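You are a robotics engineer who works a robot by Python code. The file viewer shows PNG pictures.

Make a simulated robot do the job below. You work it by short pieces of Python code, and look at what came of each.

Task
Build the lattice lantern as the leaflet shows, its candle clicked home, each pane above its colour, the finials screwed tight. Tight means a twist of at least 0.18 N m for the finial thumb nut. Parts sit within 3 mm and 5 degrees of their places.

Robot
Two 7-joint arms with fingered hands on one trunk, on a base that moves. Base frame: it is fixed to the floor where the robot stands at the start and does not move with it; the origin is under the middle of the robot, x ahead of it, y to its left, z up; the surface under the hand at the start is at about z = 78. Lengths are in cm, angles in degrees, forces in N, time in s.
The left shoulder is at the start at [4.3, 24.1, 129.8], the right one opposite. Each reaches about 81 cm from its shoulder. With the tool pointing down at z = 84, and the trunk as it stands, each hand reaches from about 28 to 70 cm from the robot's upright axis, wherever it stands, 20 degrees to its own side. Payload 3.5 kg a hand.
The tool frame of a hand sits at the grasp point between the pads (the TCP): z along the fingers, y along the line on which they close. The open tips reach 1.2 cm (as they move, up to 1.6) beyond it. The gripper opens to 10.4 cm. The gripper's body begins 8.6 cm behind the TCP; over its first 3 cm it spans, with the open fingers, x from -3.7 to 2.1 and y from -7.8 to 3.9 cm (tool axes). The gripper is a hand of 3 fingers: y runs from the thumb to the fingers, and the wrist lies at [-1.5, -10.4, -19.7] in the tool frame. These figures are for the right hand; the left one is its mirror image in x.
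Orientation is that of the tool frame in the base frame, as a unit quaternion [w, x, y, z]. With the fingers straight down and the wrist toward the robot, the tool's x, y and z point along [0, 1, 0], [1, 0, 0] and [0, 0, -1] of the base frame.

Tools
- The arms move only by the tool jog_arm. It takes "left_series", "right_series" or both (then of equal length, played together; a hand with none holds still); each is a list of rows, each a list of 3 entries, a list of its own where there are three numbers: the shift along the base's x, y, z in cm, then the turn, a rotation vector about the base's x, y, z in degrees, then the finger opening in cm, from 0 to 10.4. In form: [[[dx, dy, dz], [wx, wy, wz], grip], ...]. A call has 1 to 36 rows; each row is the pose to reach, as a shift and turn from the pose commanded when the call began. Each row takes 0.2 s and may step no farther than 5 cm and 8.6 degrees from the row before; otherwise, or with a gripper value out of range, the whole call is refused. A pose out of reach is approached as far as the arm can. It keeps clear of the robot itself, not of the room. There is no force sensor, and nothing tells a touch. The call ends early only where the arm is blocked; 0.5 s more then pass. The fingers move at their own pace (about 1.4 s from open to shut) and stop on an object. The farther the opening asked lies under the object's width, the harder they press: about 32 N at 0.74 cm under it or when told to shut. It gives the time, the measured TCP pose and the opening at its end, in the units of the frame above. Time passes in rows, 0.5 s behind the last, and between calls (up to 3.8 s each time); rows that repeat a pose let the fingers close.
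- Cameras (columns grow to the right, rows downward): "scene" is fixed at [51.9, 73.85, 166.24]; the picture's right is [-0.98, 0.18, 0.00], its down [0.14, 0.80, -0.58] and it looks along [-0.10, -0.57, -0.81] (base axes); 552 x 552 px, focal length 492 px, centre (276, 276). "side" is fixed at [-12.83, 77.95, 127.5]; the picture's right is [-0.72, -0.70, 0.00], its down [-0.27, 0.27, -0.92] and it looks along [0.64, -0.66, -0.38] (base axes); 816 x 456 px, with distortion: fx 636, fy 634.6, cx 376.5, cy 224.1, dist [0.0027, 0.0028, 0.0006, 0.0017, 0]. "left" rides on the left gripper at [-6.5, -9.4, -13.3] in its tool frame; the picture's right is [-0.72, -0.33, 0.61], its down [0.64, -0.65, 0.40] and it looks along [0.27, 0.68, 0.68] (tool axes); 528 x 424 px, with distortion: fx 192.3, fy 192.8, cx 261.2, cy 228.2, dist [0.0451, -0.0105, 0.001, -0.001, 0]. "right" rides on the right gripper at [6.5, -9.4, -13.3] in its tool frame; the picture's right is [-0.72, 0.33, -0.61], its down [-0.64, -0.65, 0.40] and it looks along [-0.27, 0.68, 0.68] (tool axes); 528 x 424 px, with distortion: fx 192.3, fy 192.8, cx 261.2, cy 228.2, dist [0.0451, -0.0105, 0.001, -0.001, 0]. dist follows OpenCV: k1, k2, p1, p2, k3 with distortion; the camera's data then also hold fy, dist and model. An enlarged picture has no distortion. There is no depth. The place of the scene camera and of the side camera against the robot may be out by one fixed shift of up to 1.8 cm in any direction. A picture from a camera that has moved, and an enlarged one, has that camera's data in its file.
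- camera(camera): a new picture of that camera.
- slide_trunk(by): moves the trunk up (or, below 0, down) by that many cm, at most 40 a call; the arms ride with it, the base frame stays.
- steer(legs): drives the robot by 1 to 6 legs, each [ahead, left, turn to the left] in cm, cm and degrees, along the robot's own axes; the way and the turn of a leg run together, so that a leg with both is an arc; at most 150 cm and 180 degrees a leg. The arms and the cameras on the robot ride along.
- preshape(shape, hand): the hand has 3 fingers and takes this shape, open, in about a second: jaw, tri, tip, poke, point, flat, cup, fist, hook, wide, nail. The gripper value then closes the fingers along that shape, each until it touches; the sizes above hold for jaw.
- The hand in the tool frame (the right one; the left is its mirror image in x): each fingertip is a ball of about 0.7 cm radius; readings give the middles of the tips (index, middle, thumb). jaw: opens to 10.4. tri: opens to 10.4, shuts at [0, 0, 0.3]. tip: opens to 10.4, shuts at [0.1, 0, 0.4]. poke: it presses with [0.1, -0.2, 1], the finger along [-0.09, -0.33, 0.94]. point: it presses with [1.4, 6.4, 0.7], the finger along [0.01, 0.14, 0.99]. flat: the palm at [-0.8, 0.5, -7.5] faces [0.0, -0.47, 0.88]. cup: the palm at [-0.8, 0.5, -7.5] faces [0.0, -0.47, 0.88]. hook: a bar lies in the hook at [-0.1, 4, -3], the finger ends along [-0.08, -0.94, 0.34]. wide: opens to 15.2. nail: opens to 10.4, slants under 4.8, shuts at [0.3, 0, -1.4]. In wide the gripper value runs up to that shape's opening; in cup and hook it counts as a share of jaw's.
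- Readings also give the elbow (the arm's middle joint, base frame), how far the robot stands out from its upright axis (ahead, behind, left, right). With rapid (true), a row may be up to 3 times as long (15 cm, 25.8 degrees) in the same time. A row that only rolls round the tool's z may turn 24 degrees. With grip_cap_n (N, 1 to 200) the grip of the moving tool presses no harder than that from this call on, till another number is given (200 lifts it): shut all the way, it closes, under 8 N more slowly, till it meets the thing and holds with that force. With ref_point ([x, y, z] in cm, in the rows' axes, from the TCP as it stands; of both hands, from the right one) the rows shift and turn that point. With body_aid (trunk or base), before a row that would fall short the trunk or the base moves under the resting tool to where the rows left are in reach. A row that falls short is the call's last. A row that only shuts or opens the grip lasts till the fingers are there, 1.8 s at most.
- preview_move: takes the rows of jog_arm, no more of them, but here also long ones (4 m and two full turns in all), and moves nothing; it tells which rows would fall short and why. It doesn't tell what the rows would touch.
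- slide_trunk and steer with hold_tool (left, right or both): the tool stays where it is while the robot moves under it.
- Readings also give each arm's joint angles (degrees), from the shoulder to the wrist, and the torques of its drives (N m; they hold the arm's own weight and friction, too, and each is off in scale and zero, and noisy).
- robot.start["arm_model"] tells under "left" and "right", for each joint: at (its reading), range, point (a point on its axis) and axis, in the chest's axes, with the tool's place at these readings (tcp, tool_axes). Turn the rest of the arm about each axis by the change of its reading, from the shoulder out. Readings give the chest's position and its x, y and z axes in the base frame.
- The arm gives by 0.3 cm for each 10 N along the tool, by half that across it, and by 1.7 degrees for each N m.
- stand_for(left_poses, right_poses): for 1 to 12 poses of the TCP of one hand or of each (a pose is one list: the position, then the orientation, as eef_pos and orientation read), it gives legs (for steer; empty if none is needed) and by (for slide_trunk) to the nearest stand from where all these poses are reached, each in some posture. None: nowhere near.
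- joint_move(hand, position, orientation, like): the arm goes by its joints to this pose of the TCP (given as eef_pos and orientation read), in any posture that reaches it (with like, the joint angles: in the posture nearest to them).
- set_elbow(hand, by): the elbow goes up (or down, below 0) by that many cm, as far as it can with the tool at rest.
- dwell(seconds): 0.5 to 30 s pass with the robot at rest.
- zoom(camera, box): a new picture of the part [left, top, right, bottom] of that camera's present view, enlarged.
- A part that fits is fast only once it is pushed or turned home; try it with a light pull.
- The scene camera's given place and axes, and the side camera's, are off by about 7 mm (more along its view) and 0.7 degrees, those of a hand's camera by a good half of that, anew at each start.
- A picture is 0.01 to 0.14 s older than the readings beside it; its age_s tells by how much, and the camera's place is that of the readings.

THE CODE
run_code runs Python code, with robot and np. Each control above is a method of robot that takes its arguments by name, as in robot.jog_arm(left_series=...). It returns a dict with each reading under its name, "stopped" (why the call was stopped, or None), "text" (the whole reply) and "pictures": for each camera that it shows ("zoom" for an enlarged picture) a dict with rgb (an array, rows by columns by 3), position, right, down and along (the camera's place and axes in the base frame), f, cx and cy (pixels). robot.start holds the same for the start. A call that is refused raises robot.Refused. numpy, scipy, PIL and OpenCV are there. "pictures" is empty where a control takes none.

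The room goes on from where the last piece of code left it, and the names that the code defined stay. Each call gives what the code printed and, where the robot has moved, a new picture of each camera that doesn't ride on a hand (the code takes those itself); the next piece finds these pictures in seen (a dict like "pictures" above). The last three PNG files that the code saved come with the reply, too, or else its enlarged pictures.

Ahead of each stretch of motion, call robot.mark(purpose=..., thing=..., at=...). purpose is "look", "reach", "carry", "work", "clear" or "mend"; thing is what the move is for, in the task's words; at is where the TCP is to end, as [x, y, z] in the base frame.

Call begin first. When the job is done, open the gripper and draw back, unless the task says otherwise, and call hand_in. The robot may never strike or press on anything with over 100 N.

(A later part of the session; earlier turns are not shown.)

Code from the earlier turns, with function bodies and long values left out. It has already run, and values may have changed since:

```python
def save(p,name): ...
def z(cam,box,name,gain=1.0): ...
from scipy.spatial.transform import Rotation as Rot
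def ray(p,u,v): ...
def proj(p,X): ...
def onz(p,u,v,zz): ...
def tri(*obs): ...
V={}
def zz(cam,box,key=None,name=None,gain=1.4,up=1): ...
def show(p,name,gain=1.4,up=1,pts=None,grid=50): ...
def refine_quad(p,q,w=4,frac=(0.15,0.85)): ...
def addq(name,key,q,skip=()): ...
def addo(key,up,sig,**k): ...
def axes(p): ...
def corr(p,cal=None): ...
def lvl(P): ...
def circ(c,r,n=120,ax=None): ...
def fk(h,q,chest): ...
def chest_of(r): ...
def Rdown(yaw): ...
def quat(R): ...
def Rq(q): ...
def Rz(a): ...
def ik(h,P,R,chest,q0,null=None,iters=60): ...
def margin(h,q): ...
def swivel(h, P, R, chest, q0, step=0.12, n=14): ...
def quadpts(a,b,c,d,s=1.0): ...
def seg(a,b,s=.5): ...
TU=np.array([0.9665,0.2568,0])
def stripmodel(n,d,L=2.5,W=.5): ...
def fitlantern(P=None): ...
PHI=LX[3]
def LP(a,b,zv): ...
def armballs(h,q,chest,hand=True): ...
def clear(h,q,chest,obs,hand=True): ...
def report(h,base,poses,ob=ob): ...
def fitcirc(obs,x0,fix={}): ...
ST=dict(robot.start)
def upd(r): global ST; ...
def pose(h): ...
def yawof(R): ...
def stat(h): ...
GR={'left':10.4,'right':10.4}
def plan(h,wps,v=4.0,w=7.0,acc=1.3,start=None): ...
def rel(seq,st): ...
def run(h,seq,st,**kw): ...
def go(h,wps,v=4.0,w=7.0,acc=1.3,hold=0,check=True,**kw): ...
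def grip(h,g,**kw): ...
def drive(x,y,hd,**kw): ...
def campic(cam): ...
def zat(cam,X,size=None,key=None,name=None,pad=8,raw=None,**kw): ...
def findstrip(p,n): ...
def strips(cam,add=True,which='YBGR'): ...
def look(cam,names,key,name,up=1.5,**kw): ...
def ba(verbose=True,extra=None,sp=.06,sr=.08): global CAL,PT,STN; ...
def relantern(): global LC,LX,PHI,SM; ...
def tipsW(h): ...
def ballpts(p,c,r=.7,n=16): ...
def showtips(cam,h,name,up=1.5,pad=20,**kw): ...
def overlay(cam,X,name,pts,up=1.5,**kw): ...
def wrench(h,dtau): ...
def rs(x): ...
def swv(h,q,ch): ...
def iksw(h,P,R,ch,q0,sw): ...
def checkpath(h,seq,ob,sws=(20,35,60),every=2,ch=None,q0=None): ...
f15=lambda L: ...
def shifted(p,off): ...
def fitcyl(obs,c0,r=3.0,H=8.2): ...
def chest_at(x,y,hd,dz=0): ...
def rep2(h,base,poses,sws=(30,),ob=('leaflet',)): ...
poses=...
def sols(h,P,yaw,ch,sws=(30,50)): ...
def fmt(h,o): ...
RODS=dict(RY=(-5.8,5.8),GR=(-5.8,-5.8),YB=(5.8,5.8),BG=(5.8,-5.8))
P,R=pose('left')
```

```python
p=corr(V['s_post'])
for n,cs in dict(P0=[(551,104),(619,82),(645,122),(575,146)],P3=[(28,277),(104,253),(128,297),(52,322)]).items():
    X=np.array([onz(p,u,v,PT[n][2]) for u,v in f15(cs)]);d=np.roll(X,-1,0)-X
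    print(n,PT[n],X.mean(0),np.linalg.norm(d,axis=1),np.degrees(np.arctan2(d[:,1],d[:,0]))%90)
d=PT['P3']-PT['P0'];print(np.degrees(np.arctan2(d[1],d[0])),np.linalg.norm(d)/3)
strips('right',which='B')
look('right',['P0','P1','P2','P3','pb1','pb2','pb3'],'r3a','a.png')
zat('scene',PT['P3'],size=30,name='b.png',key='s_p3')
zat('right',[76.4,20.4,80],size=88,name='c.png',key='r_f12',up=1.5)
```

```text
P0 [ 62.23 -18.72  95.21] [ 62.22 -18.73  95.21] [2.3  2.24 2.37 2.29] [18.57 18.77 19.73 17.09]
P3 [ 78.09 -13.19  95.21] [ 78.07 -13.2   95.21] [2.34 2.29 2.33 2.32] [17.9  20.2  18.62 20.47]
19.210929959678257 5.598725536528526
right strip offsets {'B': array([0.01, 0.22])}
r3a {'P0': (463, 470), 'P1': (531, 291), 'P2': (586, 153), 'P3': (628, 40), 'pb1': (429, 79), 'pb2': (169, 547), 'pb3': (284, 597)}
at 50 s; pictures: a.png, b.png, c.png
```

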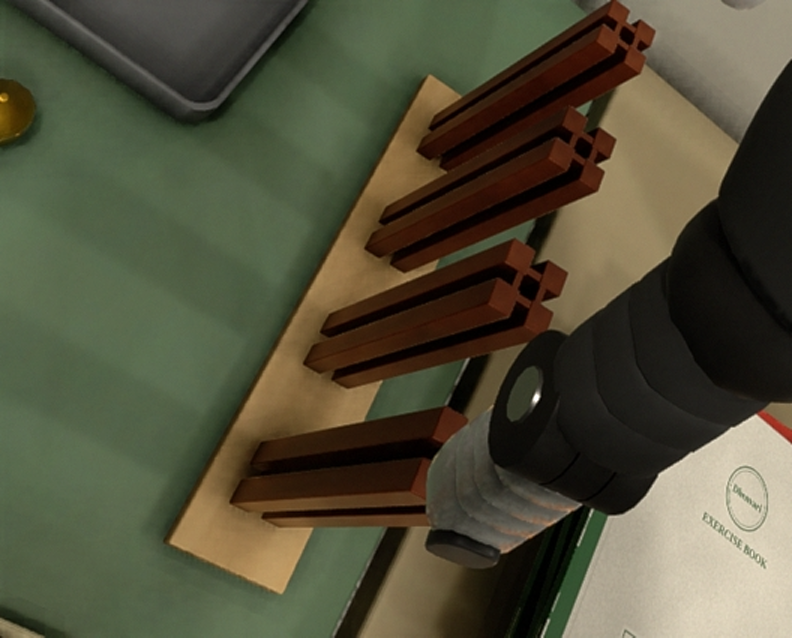

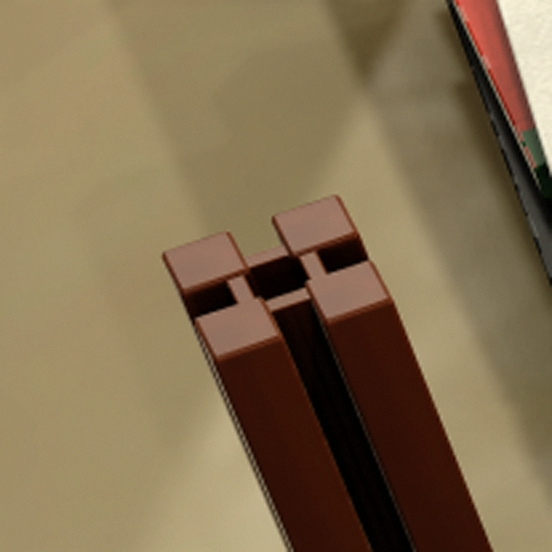

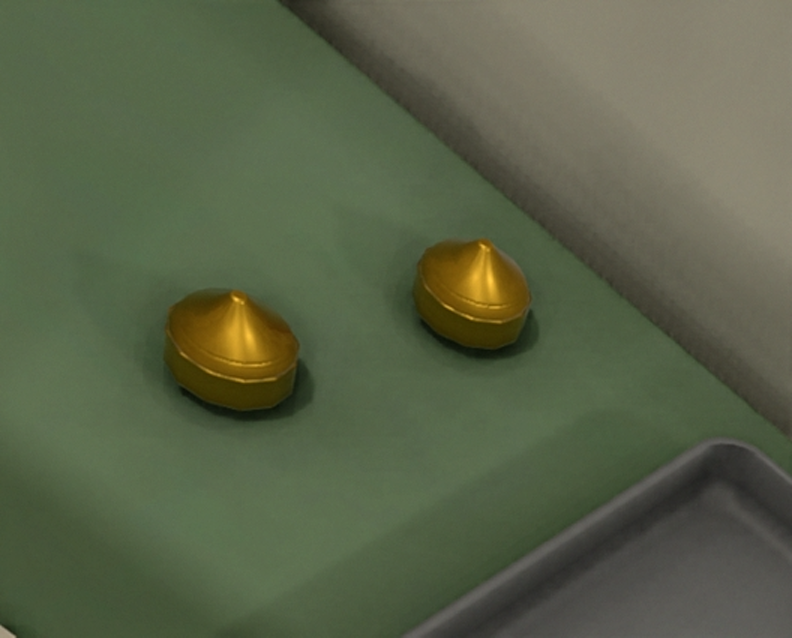

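```python
addo('r3a',1.5,1.2,P1=(529,287),P2=(583,148),P3=(626,35),pb1=(428,74),pb2=(166,541),pb3=(281,593))
addo('r_f12',1.5,1.5,f2=(237,296),f1=(485,243))
ba(extra=lvl,sp=.07,sr=.12);relantern()
YP=19.2;Rp=Rdown(YP)
def postgrasp(i): return np.array([*PT[f'P{i}'][:2],PT[f'P{i}'][2]-1.3])-Rp@[-.22,0,0]
Pg=postgrasp(3);print(Pg)
robot.mark(purpose='reach',thing='corner post',at=Pg.tolist())
go('right',[dict(P=Pg+[-1,0,9],R=Rp,g=4.2,r=5),dict(P=Pg+[0,0,3.3],g=3.7)]);stat('right')
def postpts(top,R3=None,yaw=YP,L=16.0):
    M=(np.eye(3) if R3 is None else R3)@Rz(yaw);c=[(1.15,1.15),(-1.15,1.15),(-1.15,-1.15),(1.15,-1.15)]
    return np.array([np.array(top)+M@[a,b,zz_] for zz_ in (0,-L) for a,b in c])
T=tipsW('right')
for cam,nm,kw in (('right','a.png',dict(pad=25)),('scene','b.png',dict(size=60))):
    p=zat(cam,np.concatenate([T,[PT['P3']]]),key=cam[0]+'_h',**kw);c=corr(p)
    show(p,nm,up=1.5,pts=proj(c,np.array([x for t in T for x in ballpts(c,t)]+list(postpts(PT['P3']))+[PT['P3']])))
```

```text
rms 0.5373447687014845 shift [ 0.33 -0.79  0.11]
scene [-0.81 -0.32  0.87 -1.06  0.59 -0.09]
side [ 0.71 -0.73  0.23 -0.06 -0.02 -0.01]
left [ 0.24  0.05 -0.97 -0.28 -0.23  0.42]
right [ 0.06  0.13  0.31 -0.   -0.16  0.06]
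   left [ 27.64  10.84 116.14] [-0.    0.02  0.03 -0.01 -0.02  0.05]
   left [34.99 -8.65 99.37] [ 0.02 -0.06  0.04  0.07  0.01 -0.03]
   left [ 35.23  -8.54 108.68] [-0.02 -0.07  0.02  0.1  -0.03  0.01]
   left [ 35.61   3.18 116.08] [-0.04  0.09 -0.02 -0.21 -0.13 -0.01]
   left [ 37.06  -3.74 127.44] [ 0.05  0.03 -0.08 -0.12  0.22 -0.  ]
   left [52.31 -3.64 93.97] [ 0.02  0.01 -0.02  0.01 -0.01 -0.03]
   left [ 52.51  -3.23 103.26] [-0.02 -0.01 -0.    0.07 -0.03  0.07]
   right [ 29.1  -24.42 116.86] [-0.05 -0.1  -0.03  0.17 -0.2  -0.01]
   right [ 39.96 -14.61 116.88] [ 0.03  0.05  0.02 -0.07  0.09  0.08]
   right [ 51.32  -8.23 122.94] [ 0.02  0.05  0.02 -0.07  0.05 -0.06]
lantern [ 44.77 -14.7   81.44  18.25   7.08   2.5    0.5 ] 0.012981311824198372
[ 78.   -12.94  93.94]
rows 9 err [ 0.1  -0.02 -0.08] [-0.12  0.23 -0.24]
right t 51.7 P [ 78.1  -12.96  97.16] yaw 18.96 ztilt [-0.23 -0.12] w 3.23 elbow [42.14, -25.81, 116.38] 
   q [46.8, 10.7, -11.9, 53.4, 16.4, -59.7, -0.6] tau [20.6, 1.12, 1.38, 4.59, -0.03, 0.83, 0.08] 
   tips [[0.58, 1.93, 0.26], [-1.07, 2.39, 0.25], [0.08, -1.84, 0.17]] chest [10.11, -4.47, 135.78] base [8.61, -4.87, 15.2]
at 52 s; pictures: scene, side, a.png, b.png
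```

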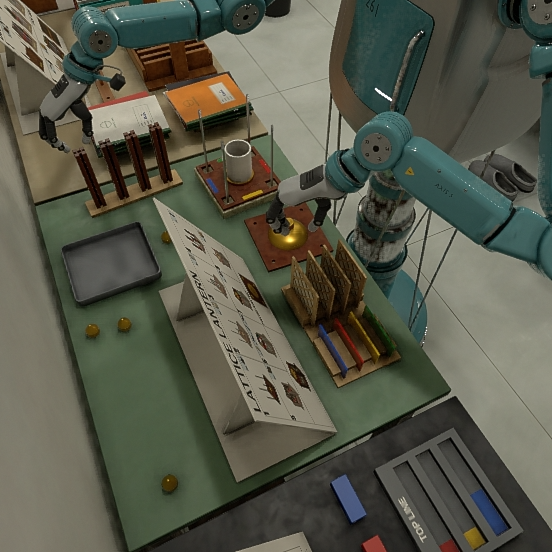

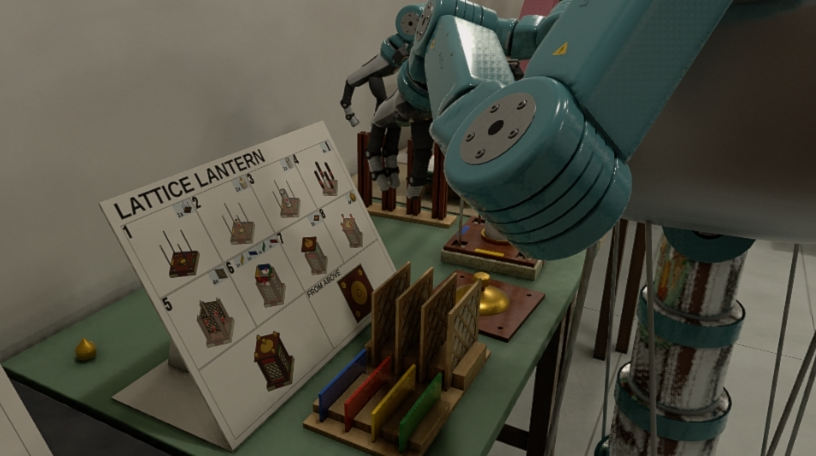

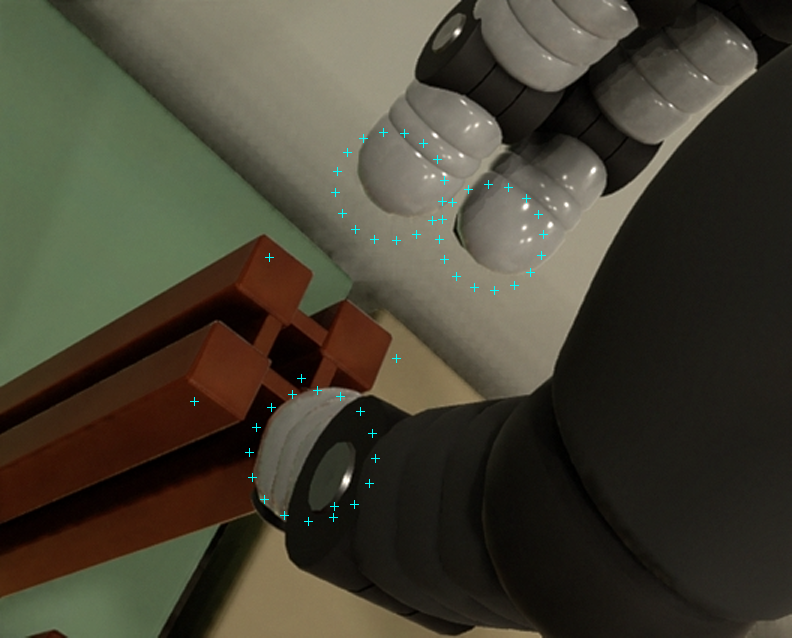

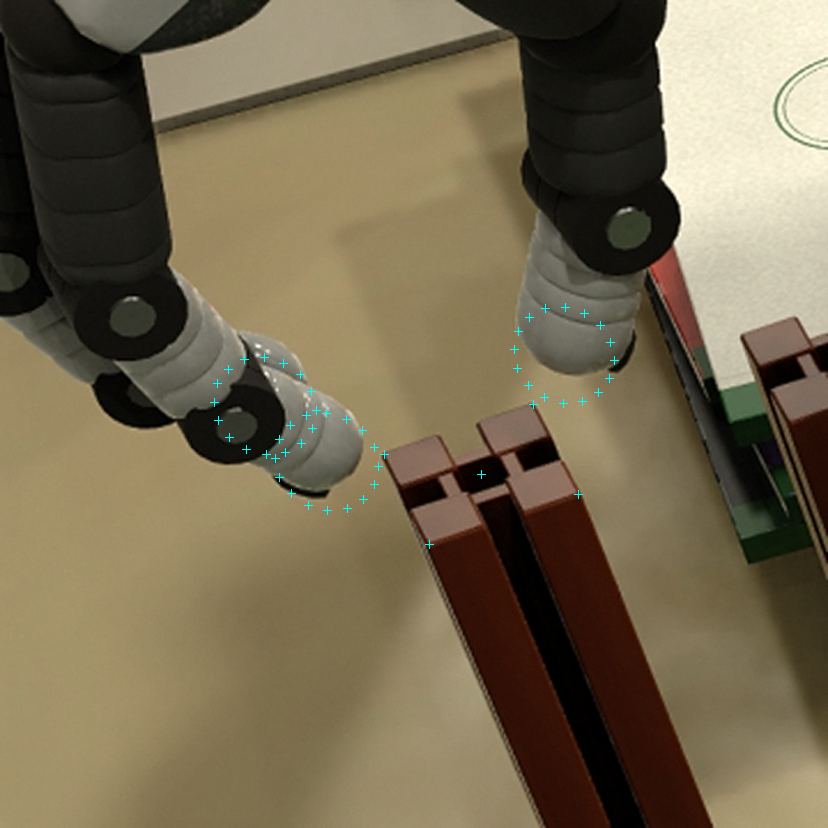

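```python
r=robot.camera(camera='right');print(r.keys())
addo('r_h',1.5,2,P3=(297,357))
look('right',['P0','P1','P2','P3','pb1'],'r4a','a.png',pad=12)
T=tipsW('right');p=zat('scene',T,size=60,name='b.png',up=1.5)
```

```text
dict_keys(['stopped', 'text', 'taken', 'pictures'])
r4a {'P0': (152, 1056), 'P1': (332, 671), 'P2': (418, 488), 'P3': (467, 379), 'pb1': (359, 380)}
at 52 s; pictures: a.png, b.png
```

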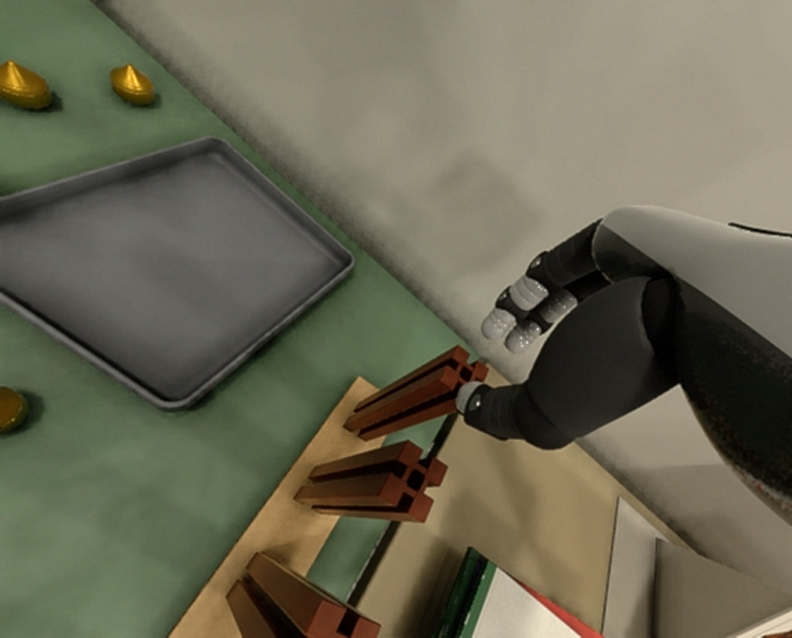

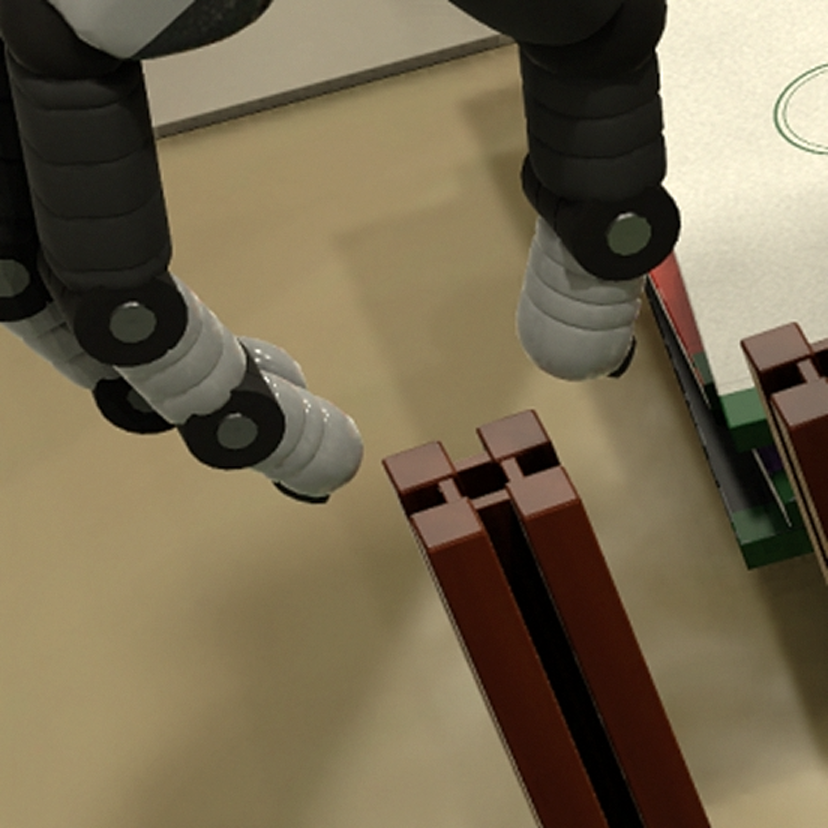

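```python
pa=zat('right',PT['P2'],size=110,key='r4b',name='a.png',up=1.5);print(proj(corr(pa),PT['P2'])*1.5)
pb=zat('right',[76.4,20.4,80],size=110,key='r4c',name='b.png',up=1.5)
pc=zat('scene',[76.4,20.4,80],size=70,key='s_f12',name='c.png',up=1.5)
```

```text
[395.63 323.45]
at 52 s; pictures: a.png, b.png, c.png
```

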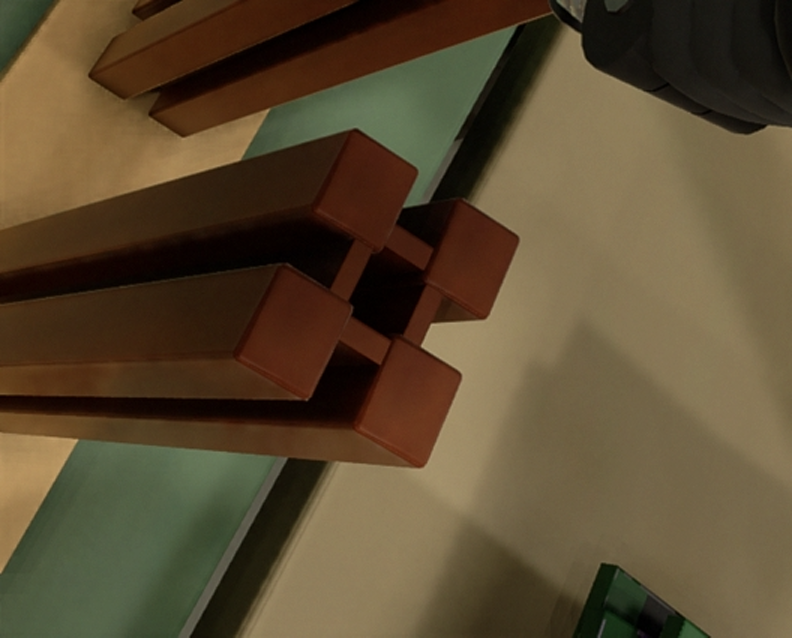

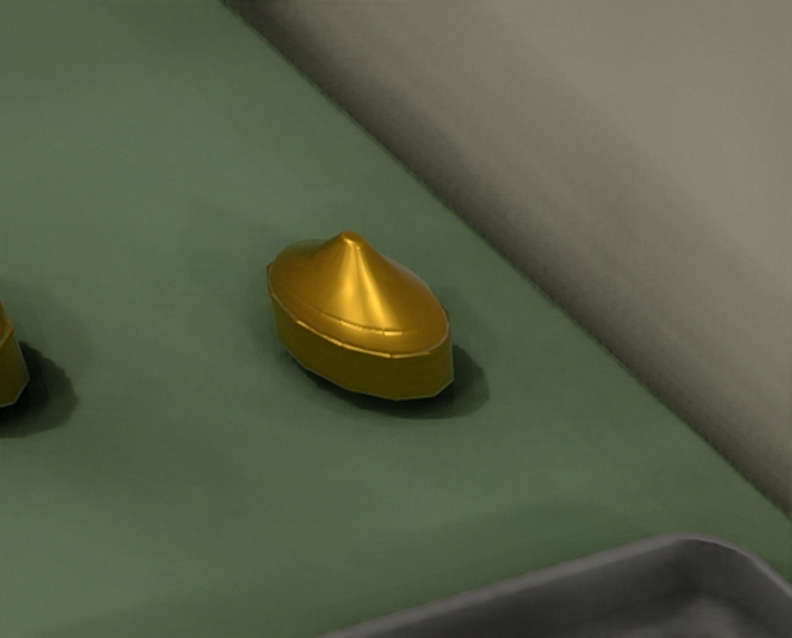

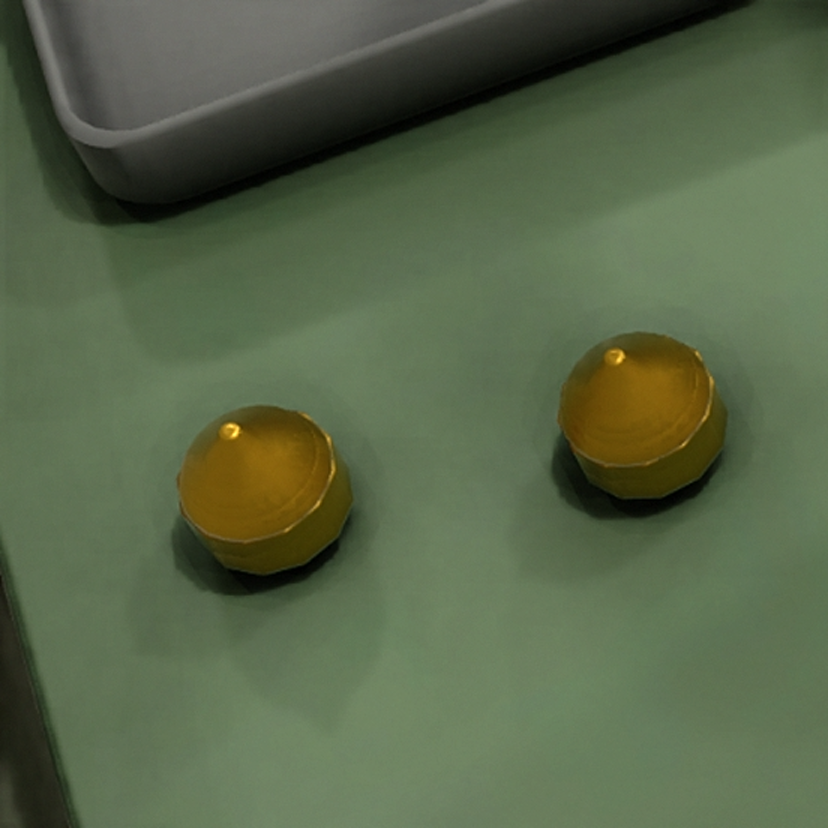

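```python
addo('r4b',1.5,2,P2=(388,291));addo('r4c',1.5,2,f1=(350,236));addo('s_f12',1.5,1.2,f1=(229,430),f2=(613,355))
addo('r4a',1.5,1.2,pb1=(359,375),f2=(10,62))
ba(extra=lvl,sp=.07,sr=.12);relantern();print({n:PT[n] for n in ('P0','P1','P2','P3','f1','f2')})
T=tipsW('right')
for k,nm in (('r_h','a.png'),('s_h','b.png')):
    p=V[k];c=corr(p);show(p,nm,up=1.5,pts=proj(c,np.array([x for t in T for x in ballpts(c,t)]+list(postpts(PT['P3']))+[PT['P3']])))
```

```text
rms 0.5419677897591642 shift [ 0.12 -0.71  0.13]
scene [-0.57 -0.25  0.72 -1.07  0.51 -0.21]
side [ 0.89 -0.66  0.03 -0.04 -0.15 -0.06]
left [ 0.24  0.12 -1.02 -0.35 -0.29  0.33]
right [ 0.06  0.14  0.27  0.09 -0.23  0.02]
   left [ 27.64  10.84 116.14] [-0.02  0.02  0.03 -0.01 -0.03  0.05]
   left [34.99 -8.65 99.37] [ 0.03 -0.07  0.05  0.09  0.01 -0.03]
   left [ 35.23  -8.54 108.68] [-0.02 -0.08  0.02  0.12 -0.03 -0.  ]
   left [ 35.61   3.18 116.08] [-0.04  0.08 -0.03 -0.22 -0.14 -0.01]
   left [ 37.06  -3.74 127.44] [ 0.05  0.03 -0.08 -0.11  0.23 -0.01]
   left [52.31 -3.64 93.97] [ 0.03  0.02 -0.02 -0.   -0.01 -0.02]
   left [ 52.51  -3.23 103.26] [-0.01 -0.   -0.01  0.05 -0.02  0.08]
   right [ 29.1  -24.42 116.86] [-0.05 -0.11 -0.02  0.18 -0.21 -0.01]
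   right [ 39.96 -14.61 116.88] [ 0.01  0.01  0.03 -0.03  0.08  0.07]
   right [ 51.32  -8.23 122.94] [ 0.01  0.    0.03  0.    0.02 -0.08]
   right [ 66.95  -9.75 110.57] [ 0.03  0.09 -0.03 -0.11  0.03  0.02]
lantern [ 44.79 -14.62  81.43  18.39   7.09   2.5    0.5 ] 0.012637385897512843
{'P0': array([ 62.26, -18.57,  95.24]), 'P1': array([ 67.55, -16.71,  95.24]), 'P2': array([ 72.85, -14.87,  95.23]), 'P3': array([ 78.13, -13.  ,  95.24]), 'f1': array([78.99, 21.15, 81.29]), 'f2': array([72.79, 20.81, 81.29])}
at 52 s; pictures: a.png, b.png
```

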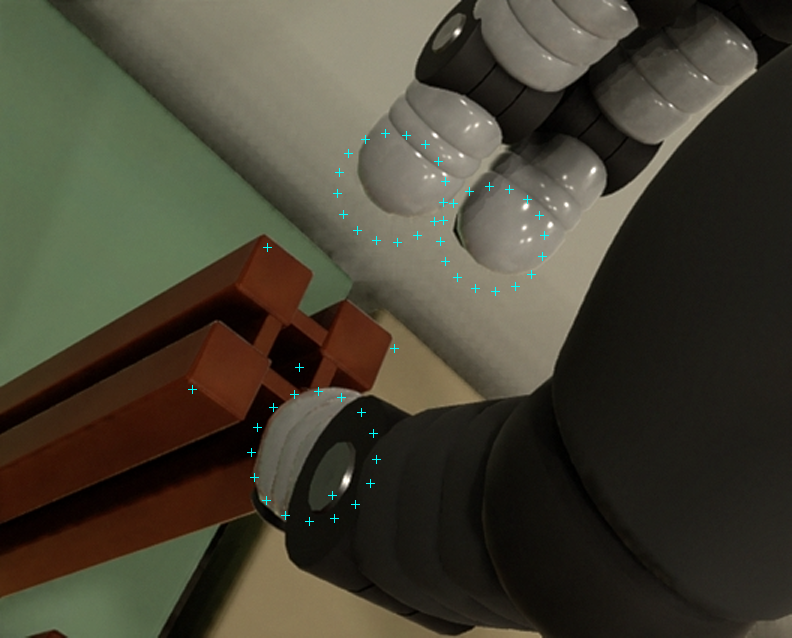

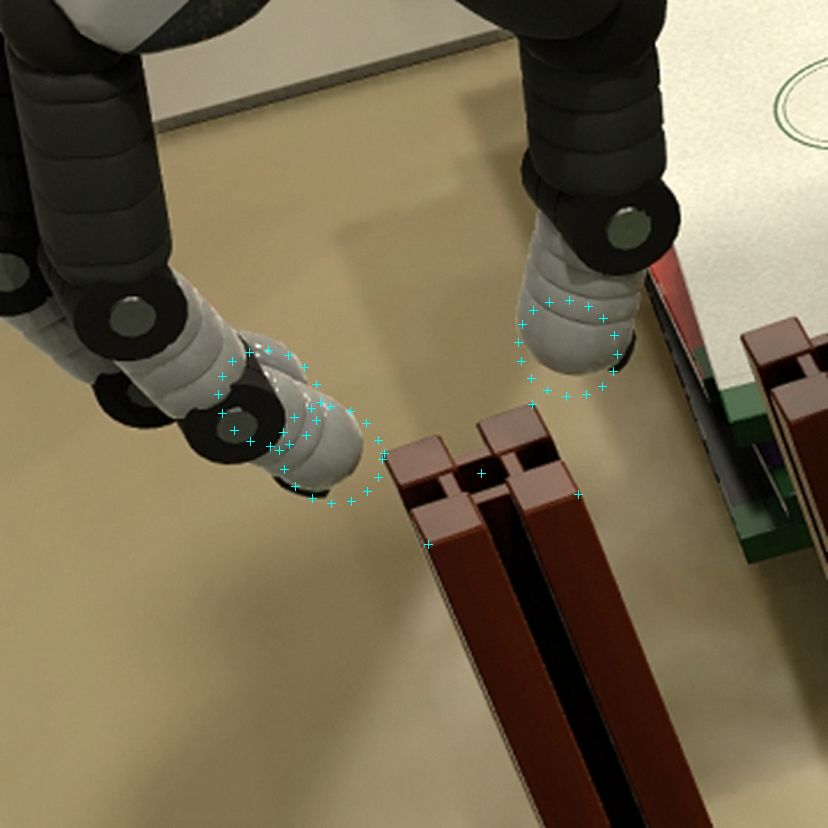

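```python
_plan=plan
def plan(h,wps,v=4.0,w=7.0,acc=1.3,start=None):
    seq,st=_plan(h,wps,v,w,acc,start)
    # the opening is asked in steps, not in a ramp
    keys=[GR[h]]+[q['g'] for q in wps if 'g' in q];out=[];k=0;prev=GR[h];cur=GR[h]
    keys=[g for i,g in enumerate(keys) if i==0 or g!=keys[i-1]]
    for P,R,g in seq:
        while k<len(keys)-1:
            a,b=keys[k],keys[k+1]
            moved=(g-a)*np.sign(b-a)>1e-6 and (g-prev)*np.sign(b-a)>1e-9
            if moved: k+=1
            break
        prev=g;out.append((P,R,float(keys[k])))
    out[-1]=(out[-1][0],out[-1][1],float(keys[-1]))
    return out,st
X=onz(corr(V['r_h']),*f15([(297,357)])[0],95.24);print(X)
Pg=np.array([*X[:2],95.24-1.3])-Rp@[-.22,0,0]+Rz(YP)@[0,.05,0]
P,_=pose('right')
go('right',[dict(P=[Pg[0],Pg[1],P[2]-.5],R=Rp,g=4.1,r=.5,v=.5),dict(P=Pg)],v=1.5);stat('right')
def tipviews(h,X,cams=('scene',),ex=None,size=50):
    T=tipsW(h)
    for cam,nm in zip((h,)+tuple(cams),('a.png','b.png','c.png')):
        p=zat(cam,np.concatenate([T,[X]]),key=cam[0]+'_h',**(dict(pad=25) if cam==h else dict(size=size if cam=='scene' else 136)));c=corr(p)
        show(p,nm,up=1.5 if cam!='side' else 1,pts=proj(c,np.array([x for t in T for x in ballpts(c,t)]+list(ex if ex is not None else [])+[X])))
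tipviews('right',PT['P3'],ex=postpts(PT['P3']))
```

```text
[ 78.2  -12.89  95.24]
rows 4 err [ 0.03 -0.    0.14] [ 0.4  -0.43  0.34]
right t 52.8 P [ 78.15 -12.64  94.08] yaw 19.54 ztilt [0.42 0.4 ] w 3.93 elbow [41.77, -25.17, 116.61] 
   q [46.9, 9.5, -12.1, 46.3, 16.9, -52.3, -2.5] tau [20.31, 0.8, 0.88, 4.8, 0.02, 0.77, 0.03] 
   tips [[0.53, 2.79, 0.4], [-1.07, 2.83, 0.43], [0.0, -2.93, 0.31]] chest [10.11, -4.47, 135.78] base [8.61, -4.87, 15.2]
at 53 s; pictures: scene, side, a.png, b.png
```

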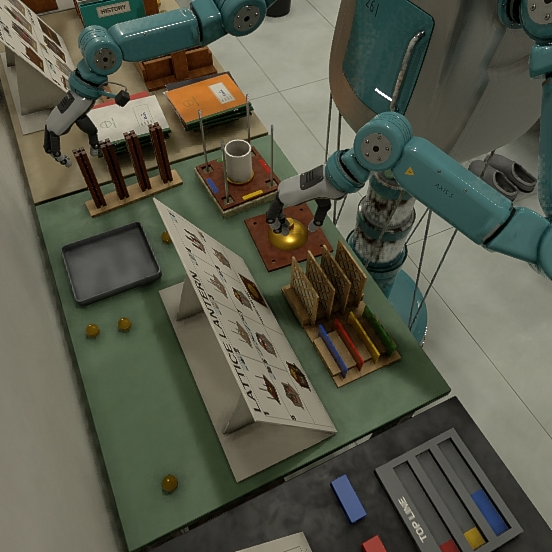

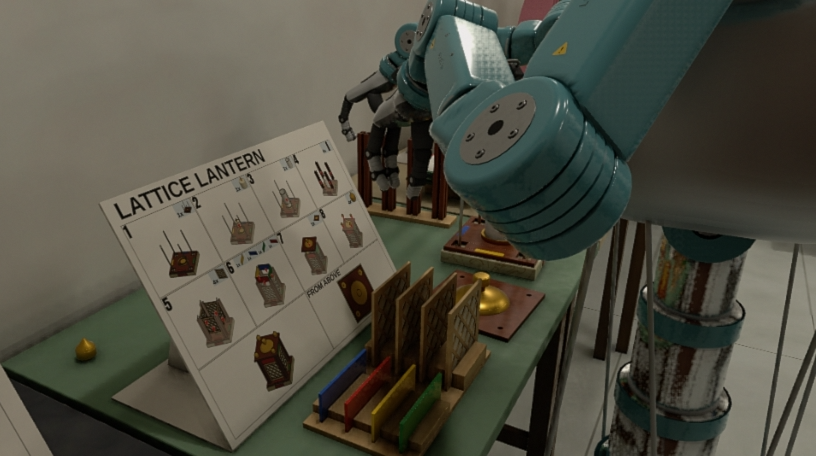

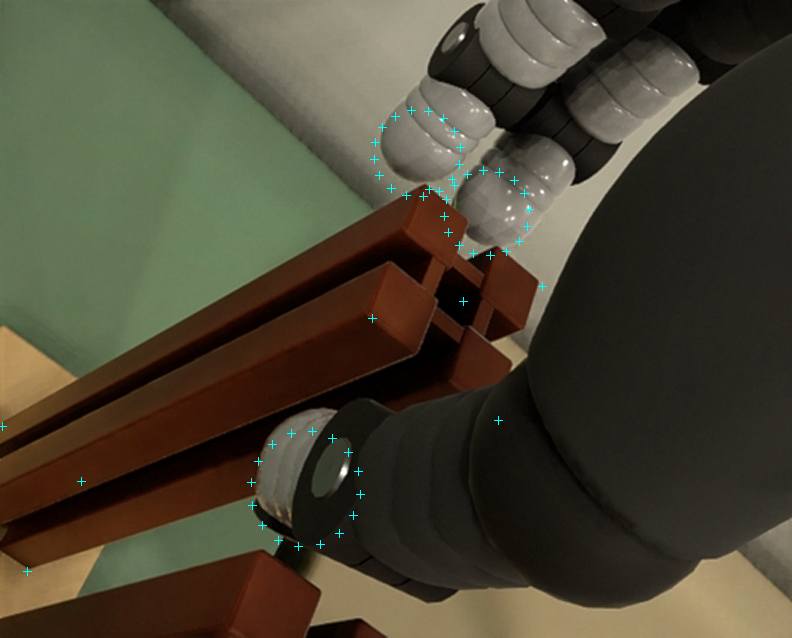

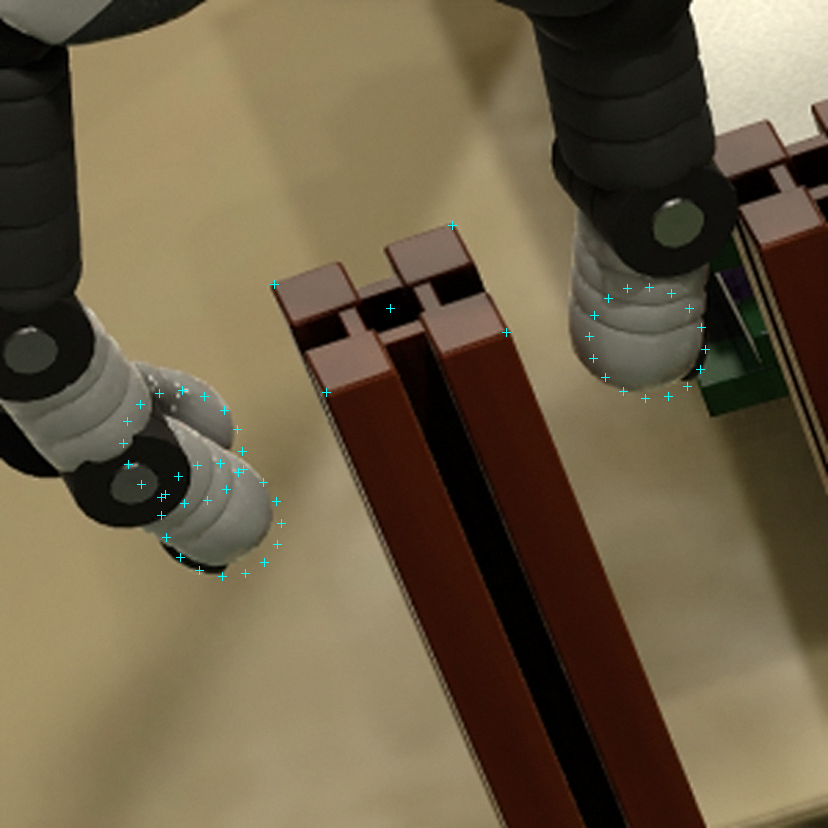

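```python
grip('right',0,grip_cap_n=6);stat('right')
tipviews('right',PT['P3'],ex=postpts(PT['P3']))
```

```text
right t 54.1 P [ 78.15 -12.65  94.06] yaw 19.54 ztilt [0.42 0.4 ] w 2.13 elbow [41.94, -25.31, 116.45] 
   q [46.9, 9.5, -12.1, 46.3, 16.9, -52.3, -2.5] tau [20.45, 1.14, 1.01, 4.66, 0.09, 0.72, 0.01] 
   tips [[0.62, 1.84, 0.39], [-1.11, 1.78, 0.37], [0.04, -1.69, 0.32]] chest [10.12, -4.47, 135.78] base [8.61, -4.87, 15.2]
at 54 s; pictures: scene, side, a.png, b.png
```

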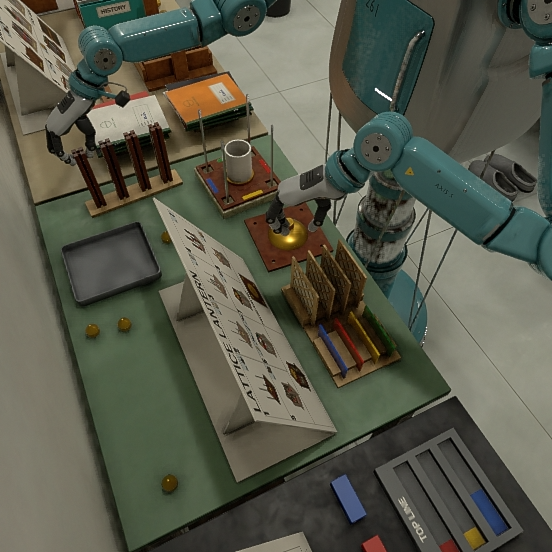

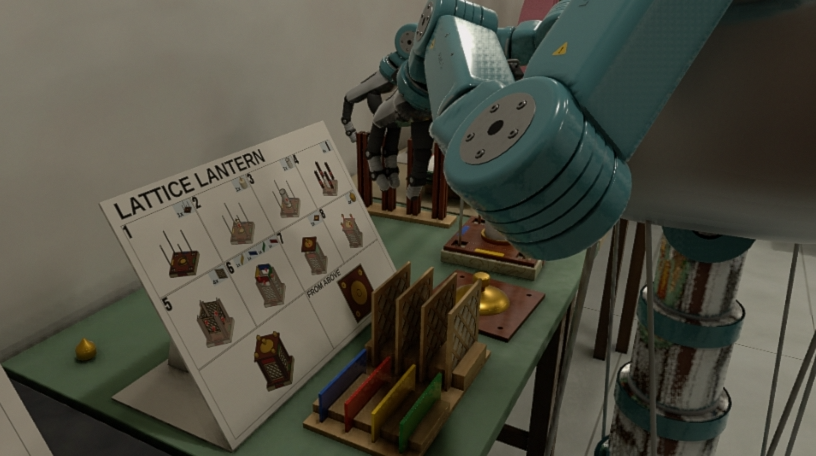

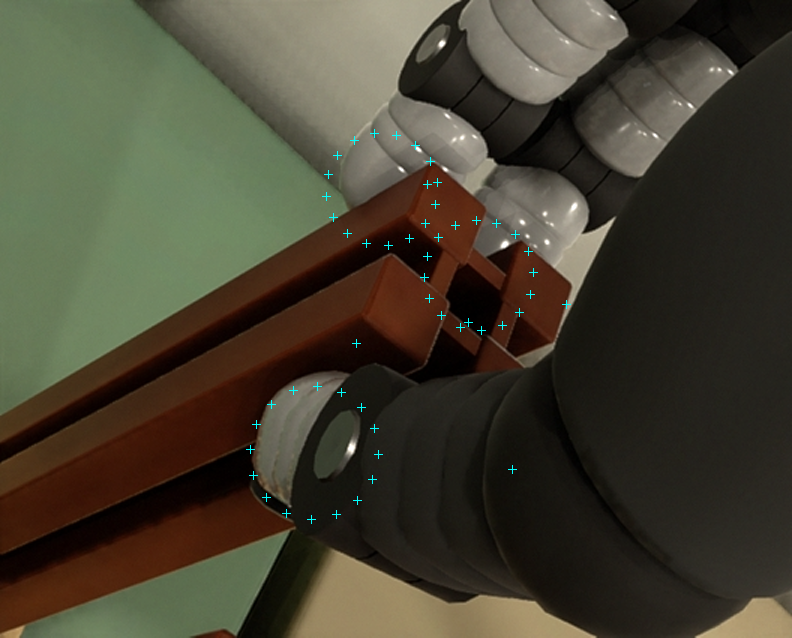

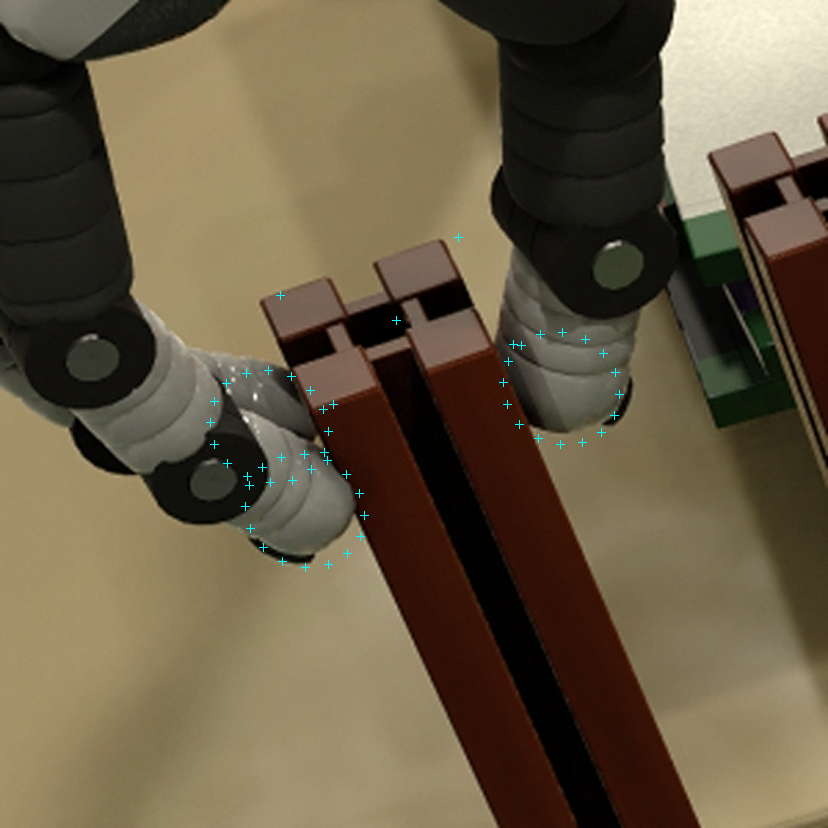

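```python
P,Rg=pose('right');post_t=Rg.T@(np.array([*PT['P3'][:2],79.22])-P);print(post_t)
def RODP(n,zv): return LP(*RODS[n],zv)
Rl=Rdown(PHI+.3)
robot.mark(purpose='carry',thing='corner post',at=RODP('YB',95.5).tolist())
upd(robot.slide_trunk(by=20));stat('right')
P,R=pose('right');Rl=Rz(PHI-YP)@R
Ph=RODP('YB',99.5)-Rl@post_t
go('right',[dict(P=P+[-4,1,1.2],r=4),dict(P=Ph+[0,0,1.2],R=Rl,r=1.5),dict(P=Ph,v=1)]);stat('right')
def postviews(rod,cams=('scene','left','right')):
    P,R=pose('right');B=P+R@post_t;T=P+R@(post_t-[0,0,16]);X=np.array([B,RODP(rod,98.55)])
    print('foot',B,'rel rod',Rz(-PHI)@(B-RODP(rod,98.55)))
    ex=np.concatenate([postpts(B+[0,0,16],yaw=PHI)[4:],[RODP(rod,98.55),RODP(rod,96)]])
    for cam,nm in zip(cams,('a.png','b.png','c.png')):
        p=zat(cam,X,key=cam[0]+'_p',size={'scene':60,'side':136}.get(cam,88));show(p,nm,up=1.5 if cam!='side' else 1,pts=proj(corr(p),ex))
postviews('YB')
```

```text
[-0.39 -0.27 14.84]
right t 57.1 P [ 78.06 -12.46 114.  ] yaw 19.54 ztilt [0.42 0.4 ] w 2.03 elbow [42.05, -24.23, 138.42] 
   q [49.3, 7.4, -9.5, 37.5, 15.6, -48.7, -5.6] tau [21.65, 1.59, 0.61, 5.07, 0.03, 0.66, 0.06] 
   tips [[0.64, 1.79, 0.36], [-1.11, 1.78, 0.37], [0.04, -1.69, 0.32]] chest [8.97, -4.88, 155.76] base [8.61, -4.87, 15.2]
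rows 12 err [ 0.08 -0.16  0.13] [-0.12  0.23 -0.33]
right t 59.9 P [ 48.57  -7.09 114.47] yaw 18.39 ztilt [0.2  0.28] w 2.03 elbow [20.62, -31.64, 126.2] 
   q [-0.4, 12.1, -28.1, 119.0, -6.6, -79.4, 28.1] tau [7.87, -0.16, 0.96, 4.45, -0.26, 0.72, 0.04] 
   tips [[0.64, 1.79, 0.36], [-1.11, 1.78, 0.37], [0.04, -1.69, 0.32]] chest [8.96, -4.91, 155.86] base [8.61, -4.87, 15.2]
foot [48.48 -7.47 99.63] rel rod [-0.04 -0.18  1.08]
at 60 s; pictures: scene, side, a.png, b.png, c.png
```

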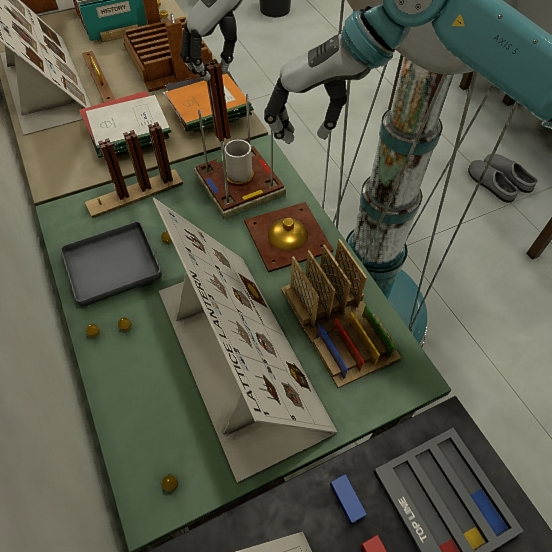

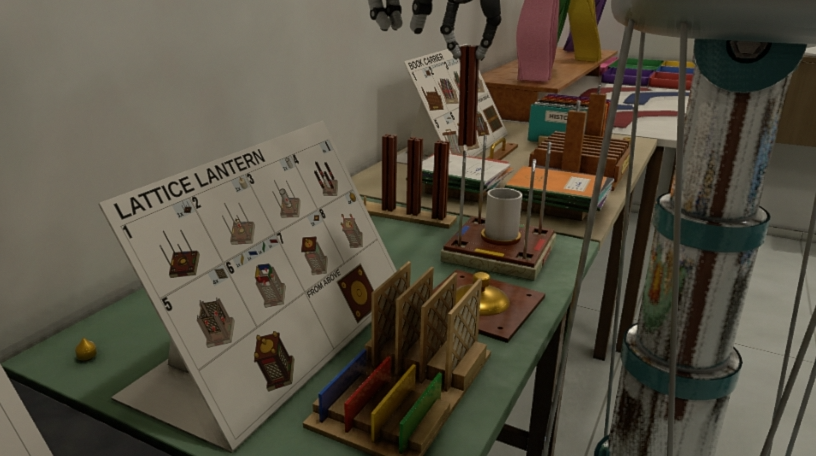

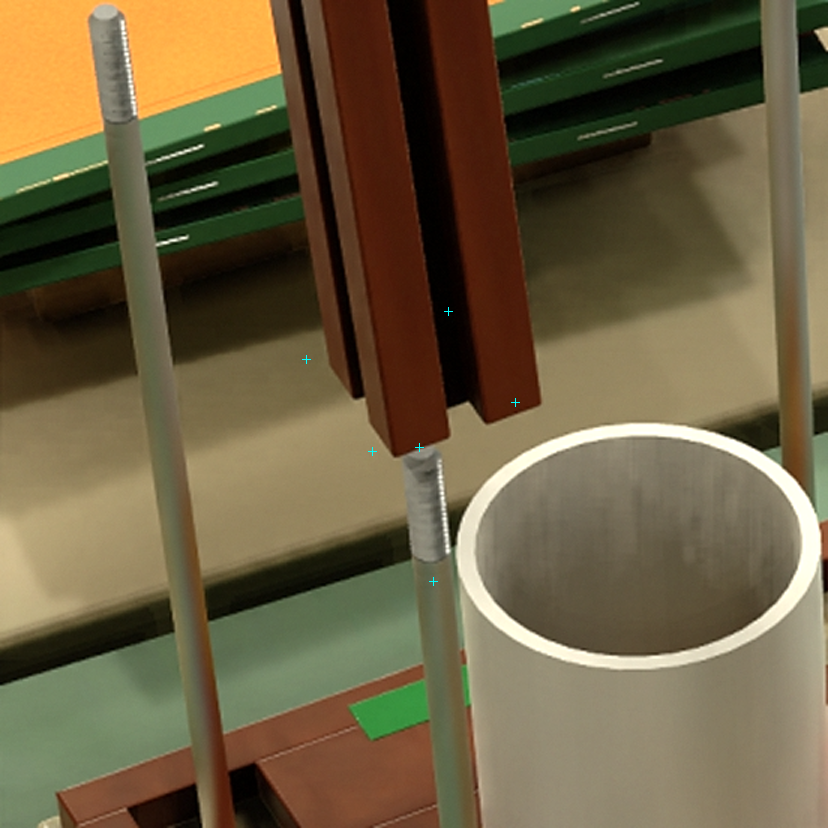

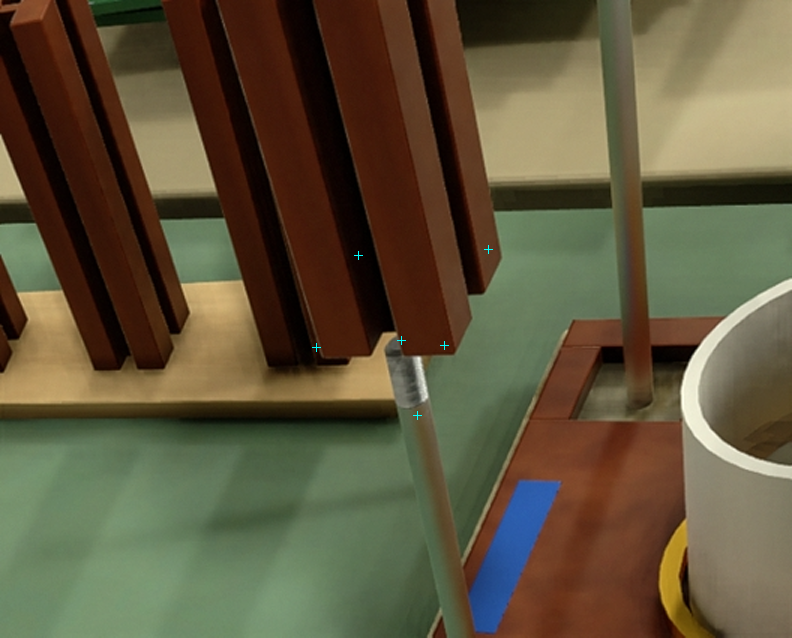

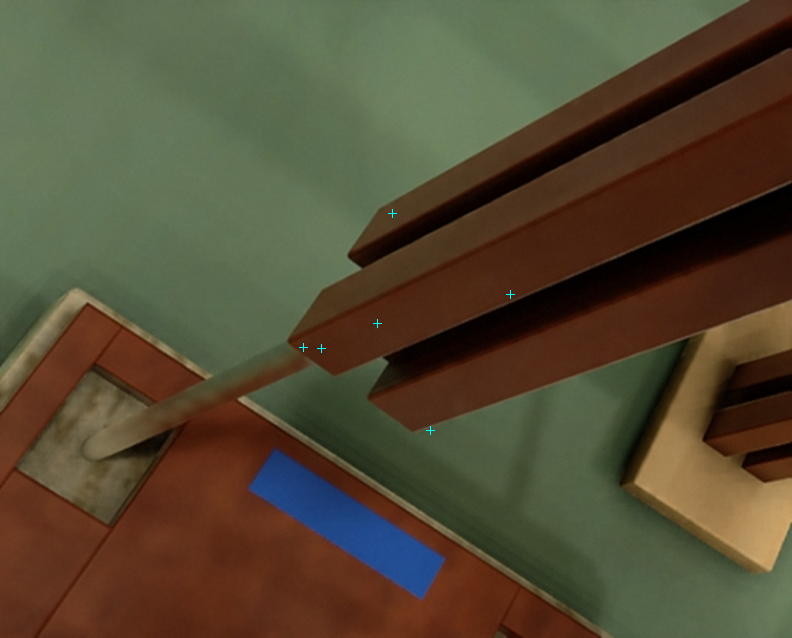

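```python
P,R=pose('right');B=P+R@post_t;T=P+R@(post_t-[0,0,16])
ex=np.concatenate([postpts(T,yaw=PHI),[RODP('YB',98.55),RODP('YB',96)]])
p=zat('side',[B,T],key='d_p',size=220);show(p,'a.png',up=1.6,pts=proj(corr(p),ex))
p=zat('scene',T,key='s_pt',size=60);show(p,'b.png',up=1.5,pts=proj(corr(p),ex))
p=zat('side',B,key='d_p2',size=70);show(p,'c.png',up=1,pts=proj(corr(p),ex))
```

```text
at 60 s; pictures: a.png, b.png, c.png
```

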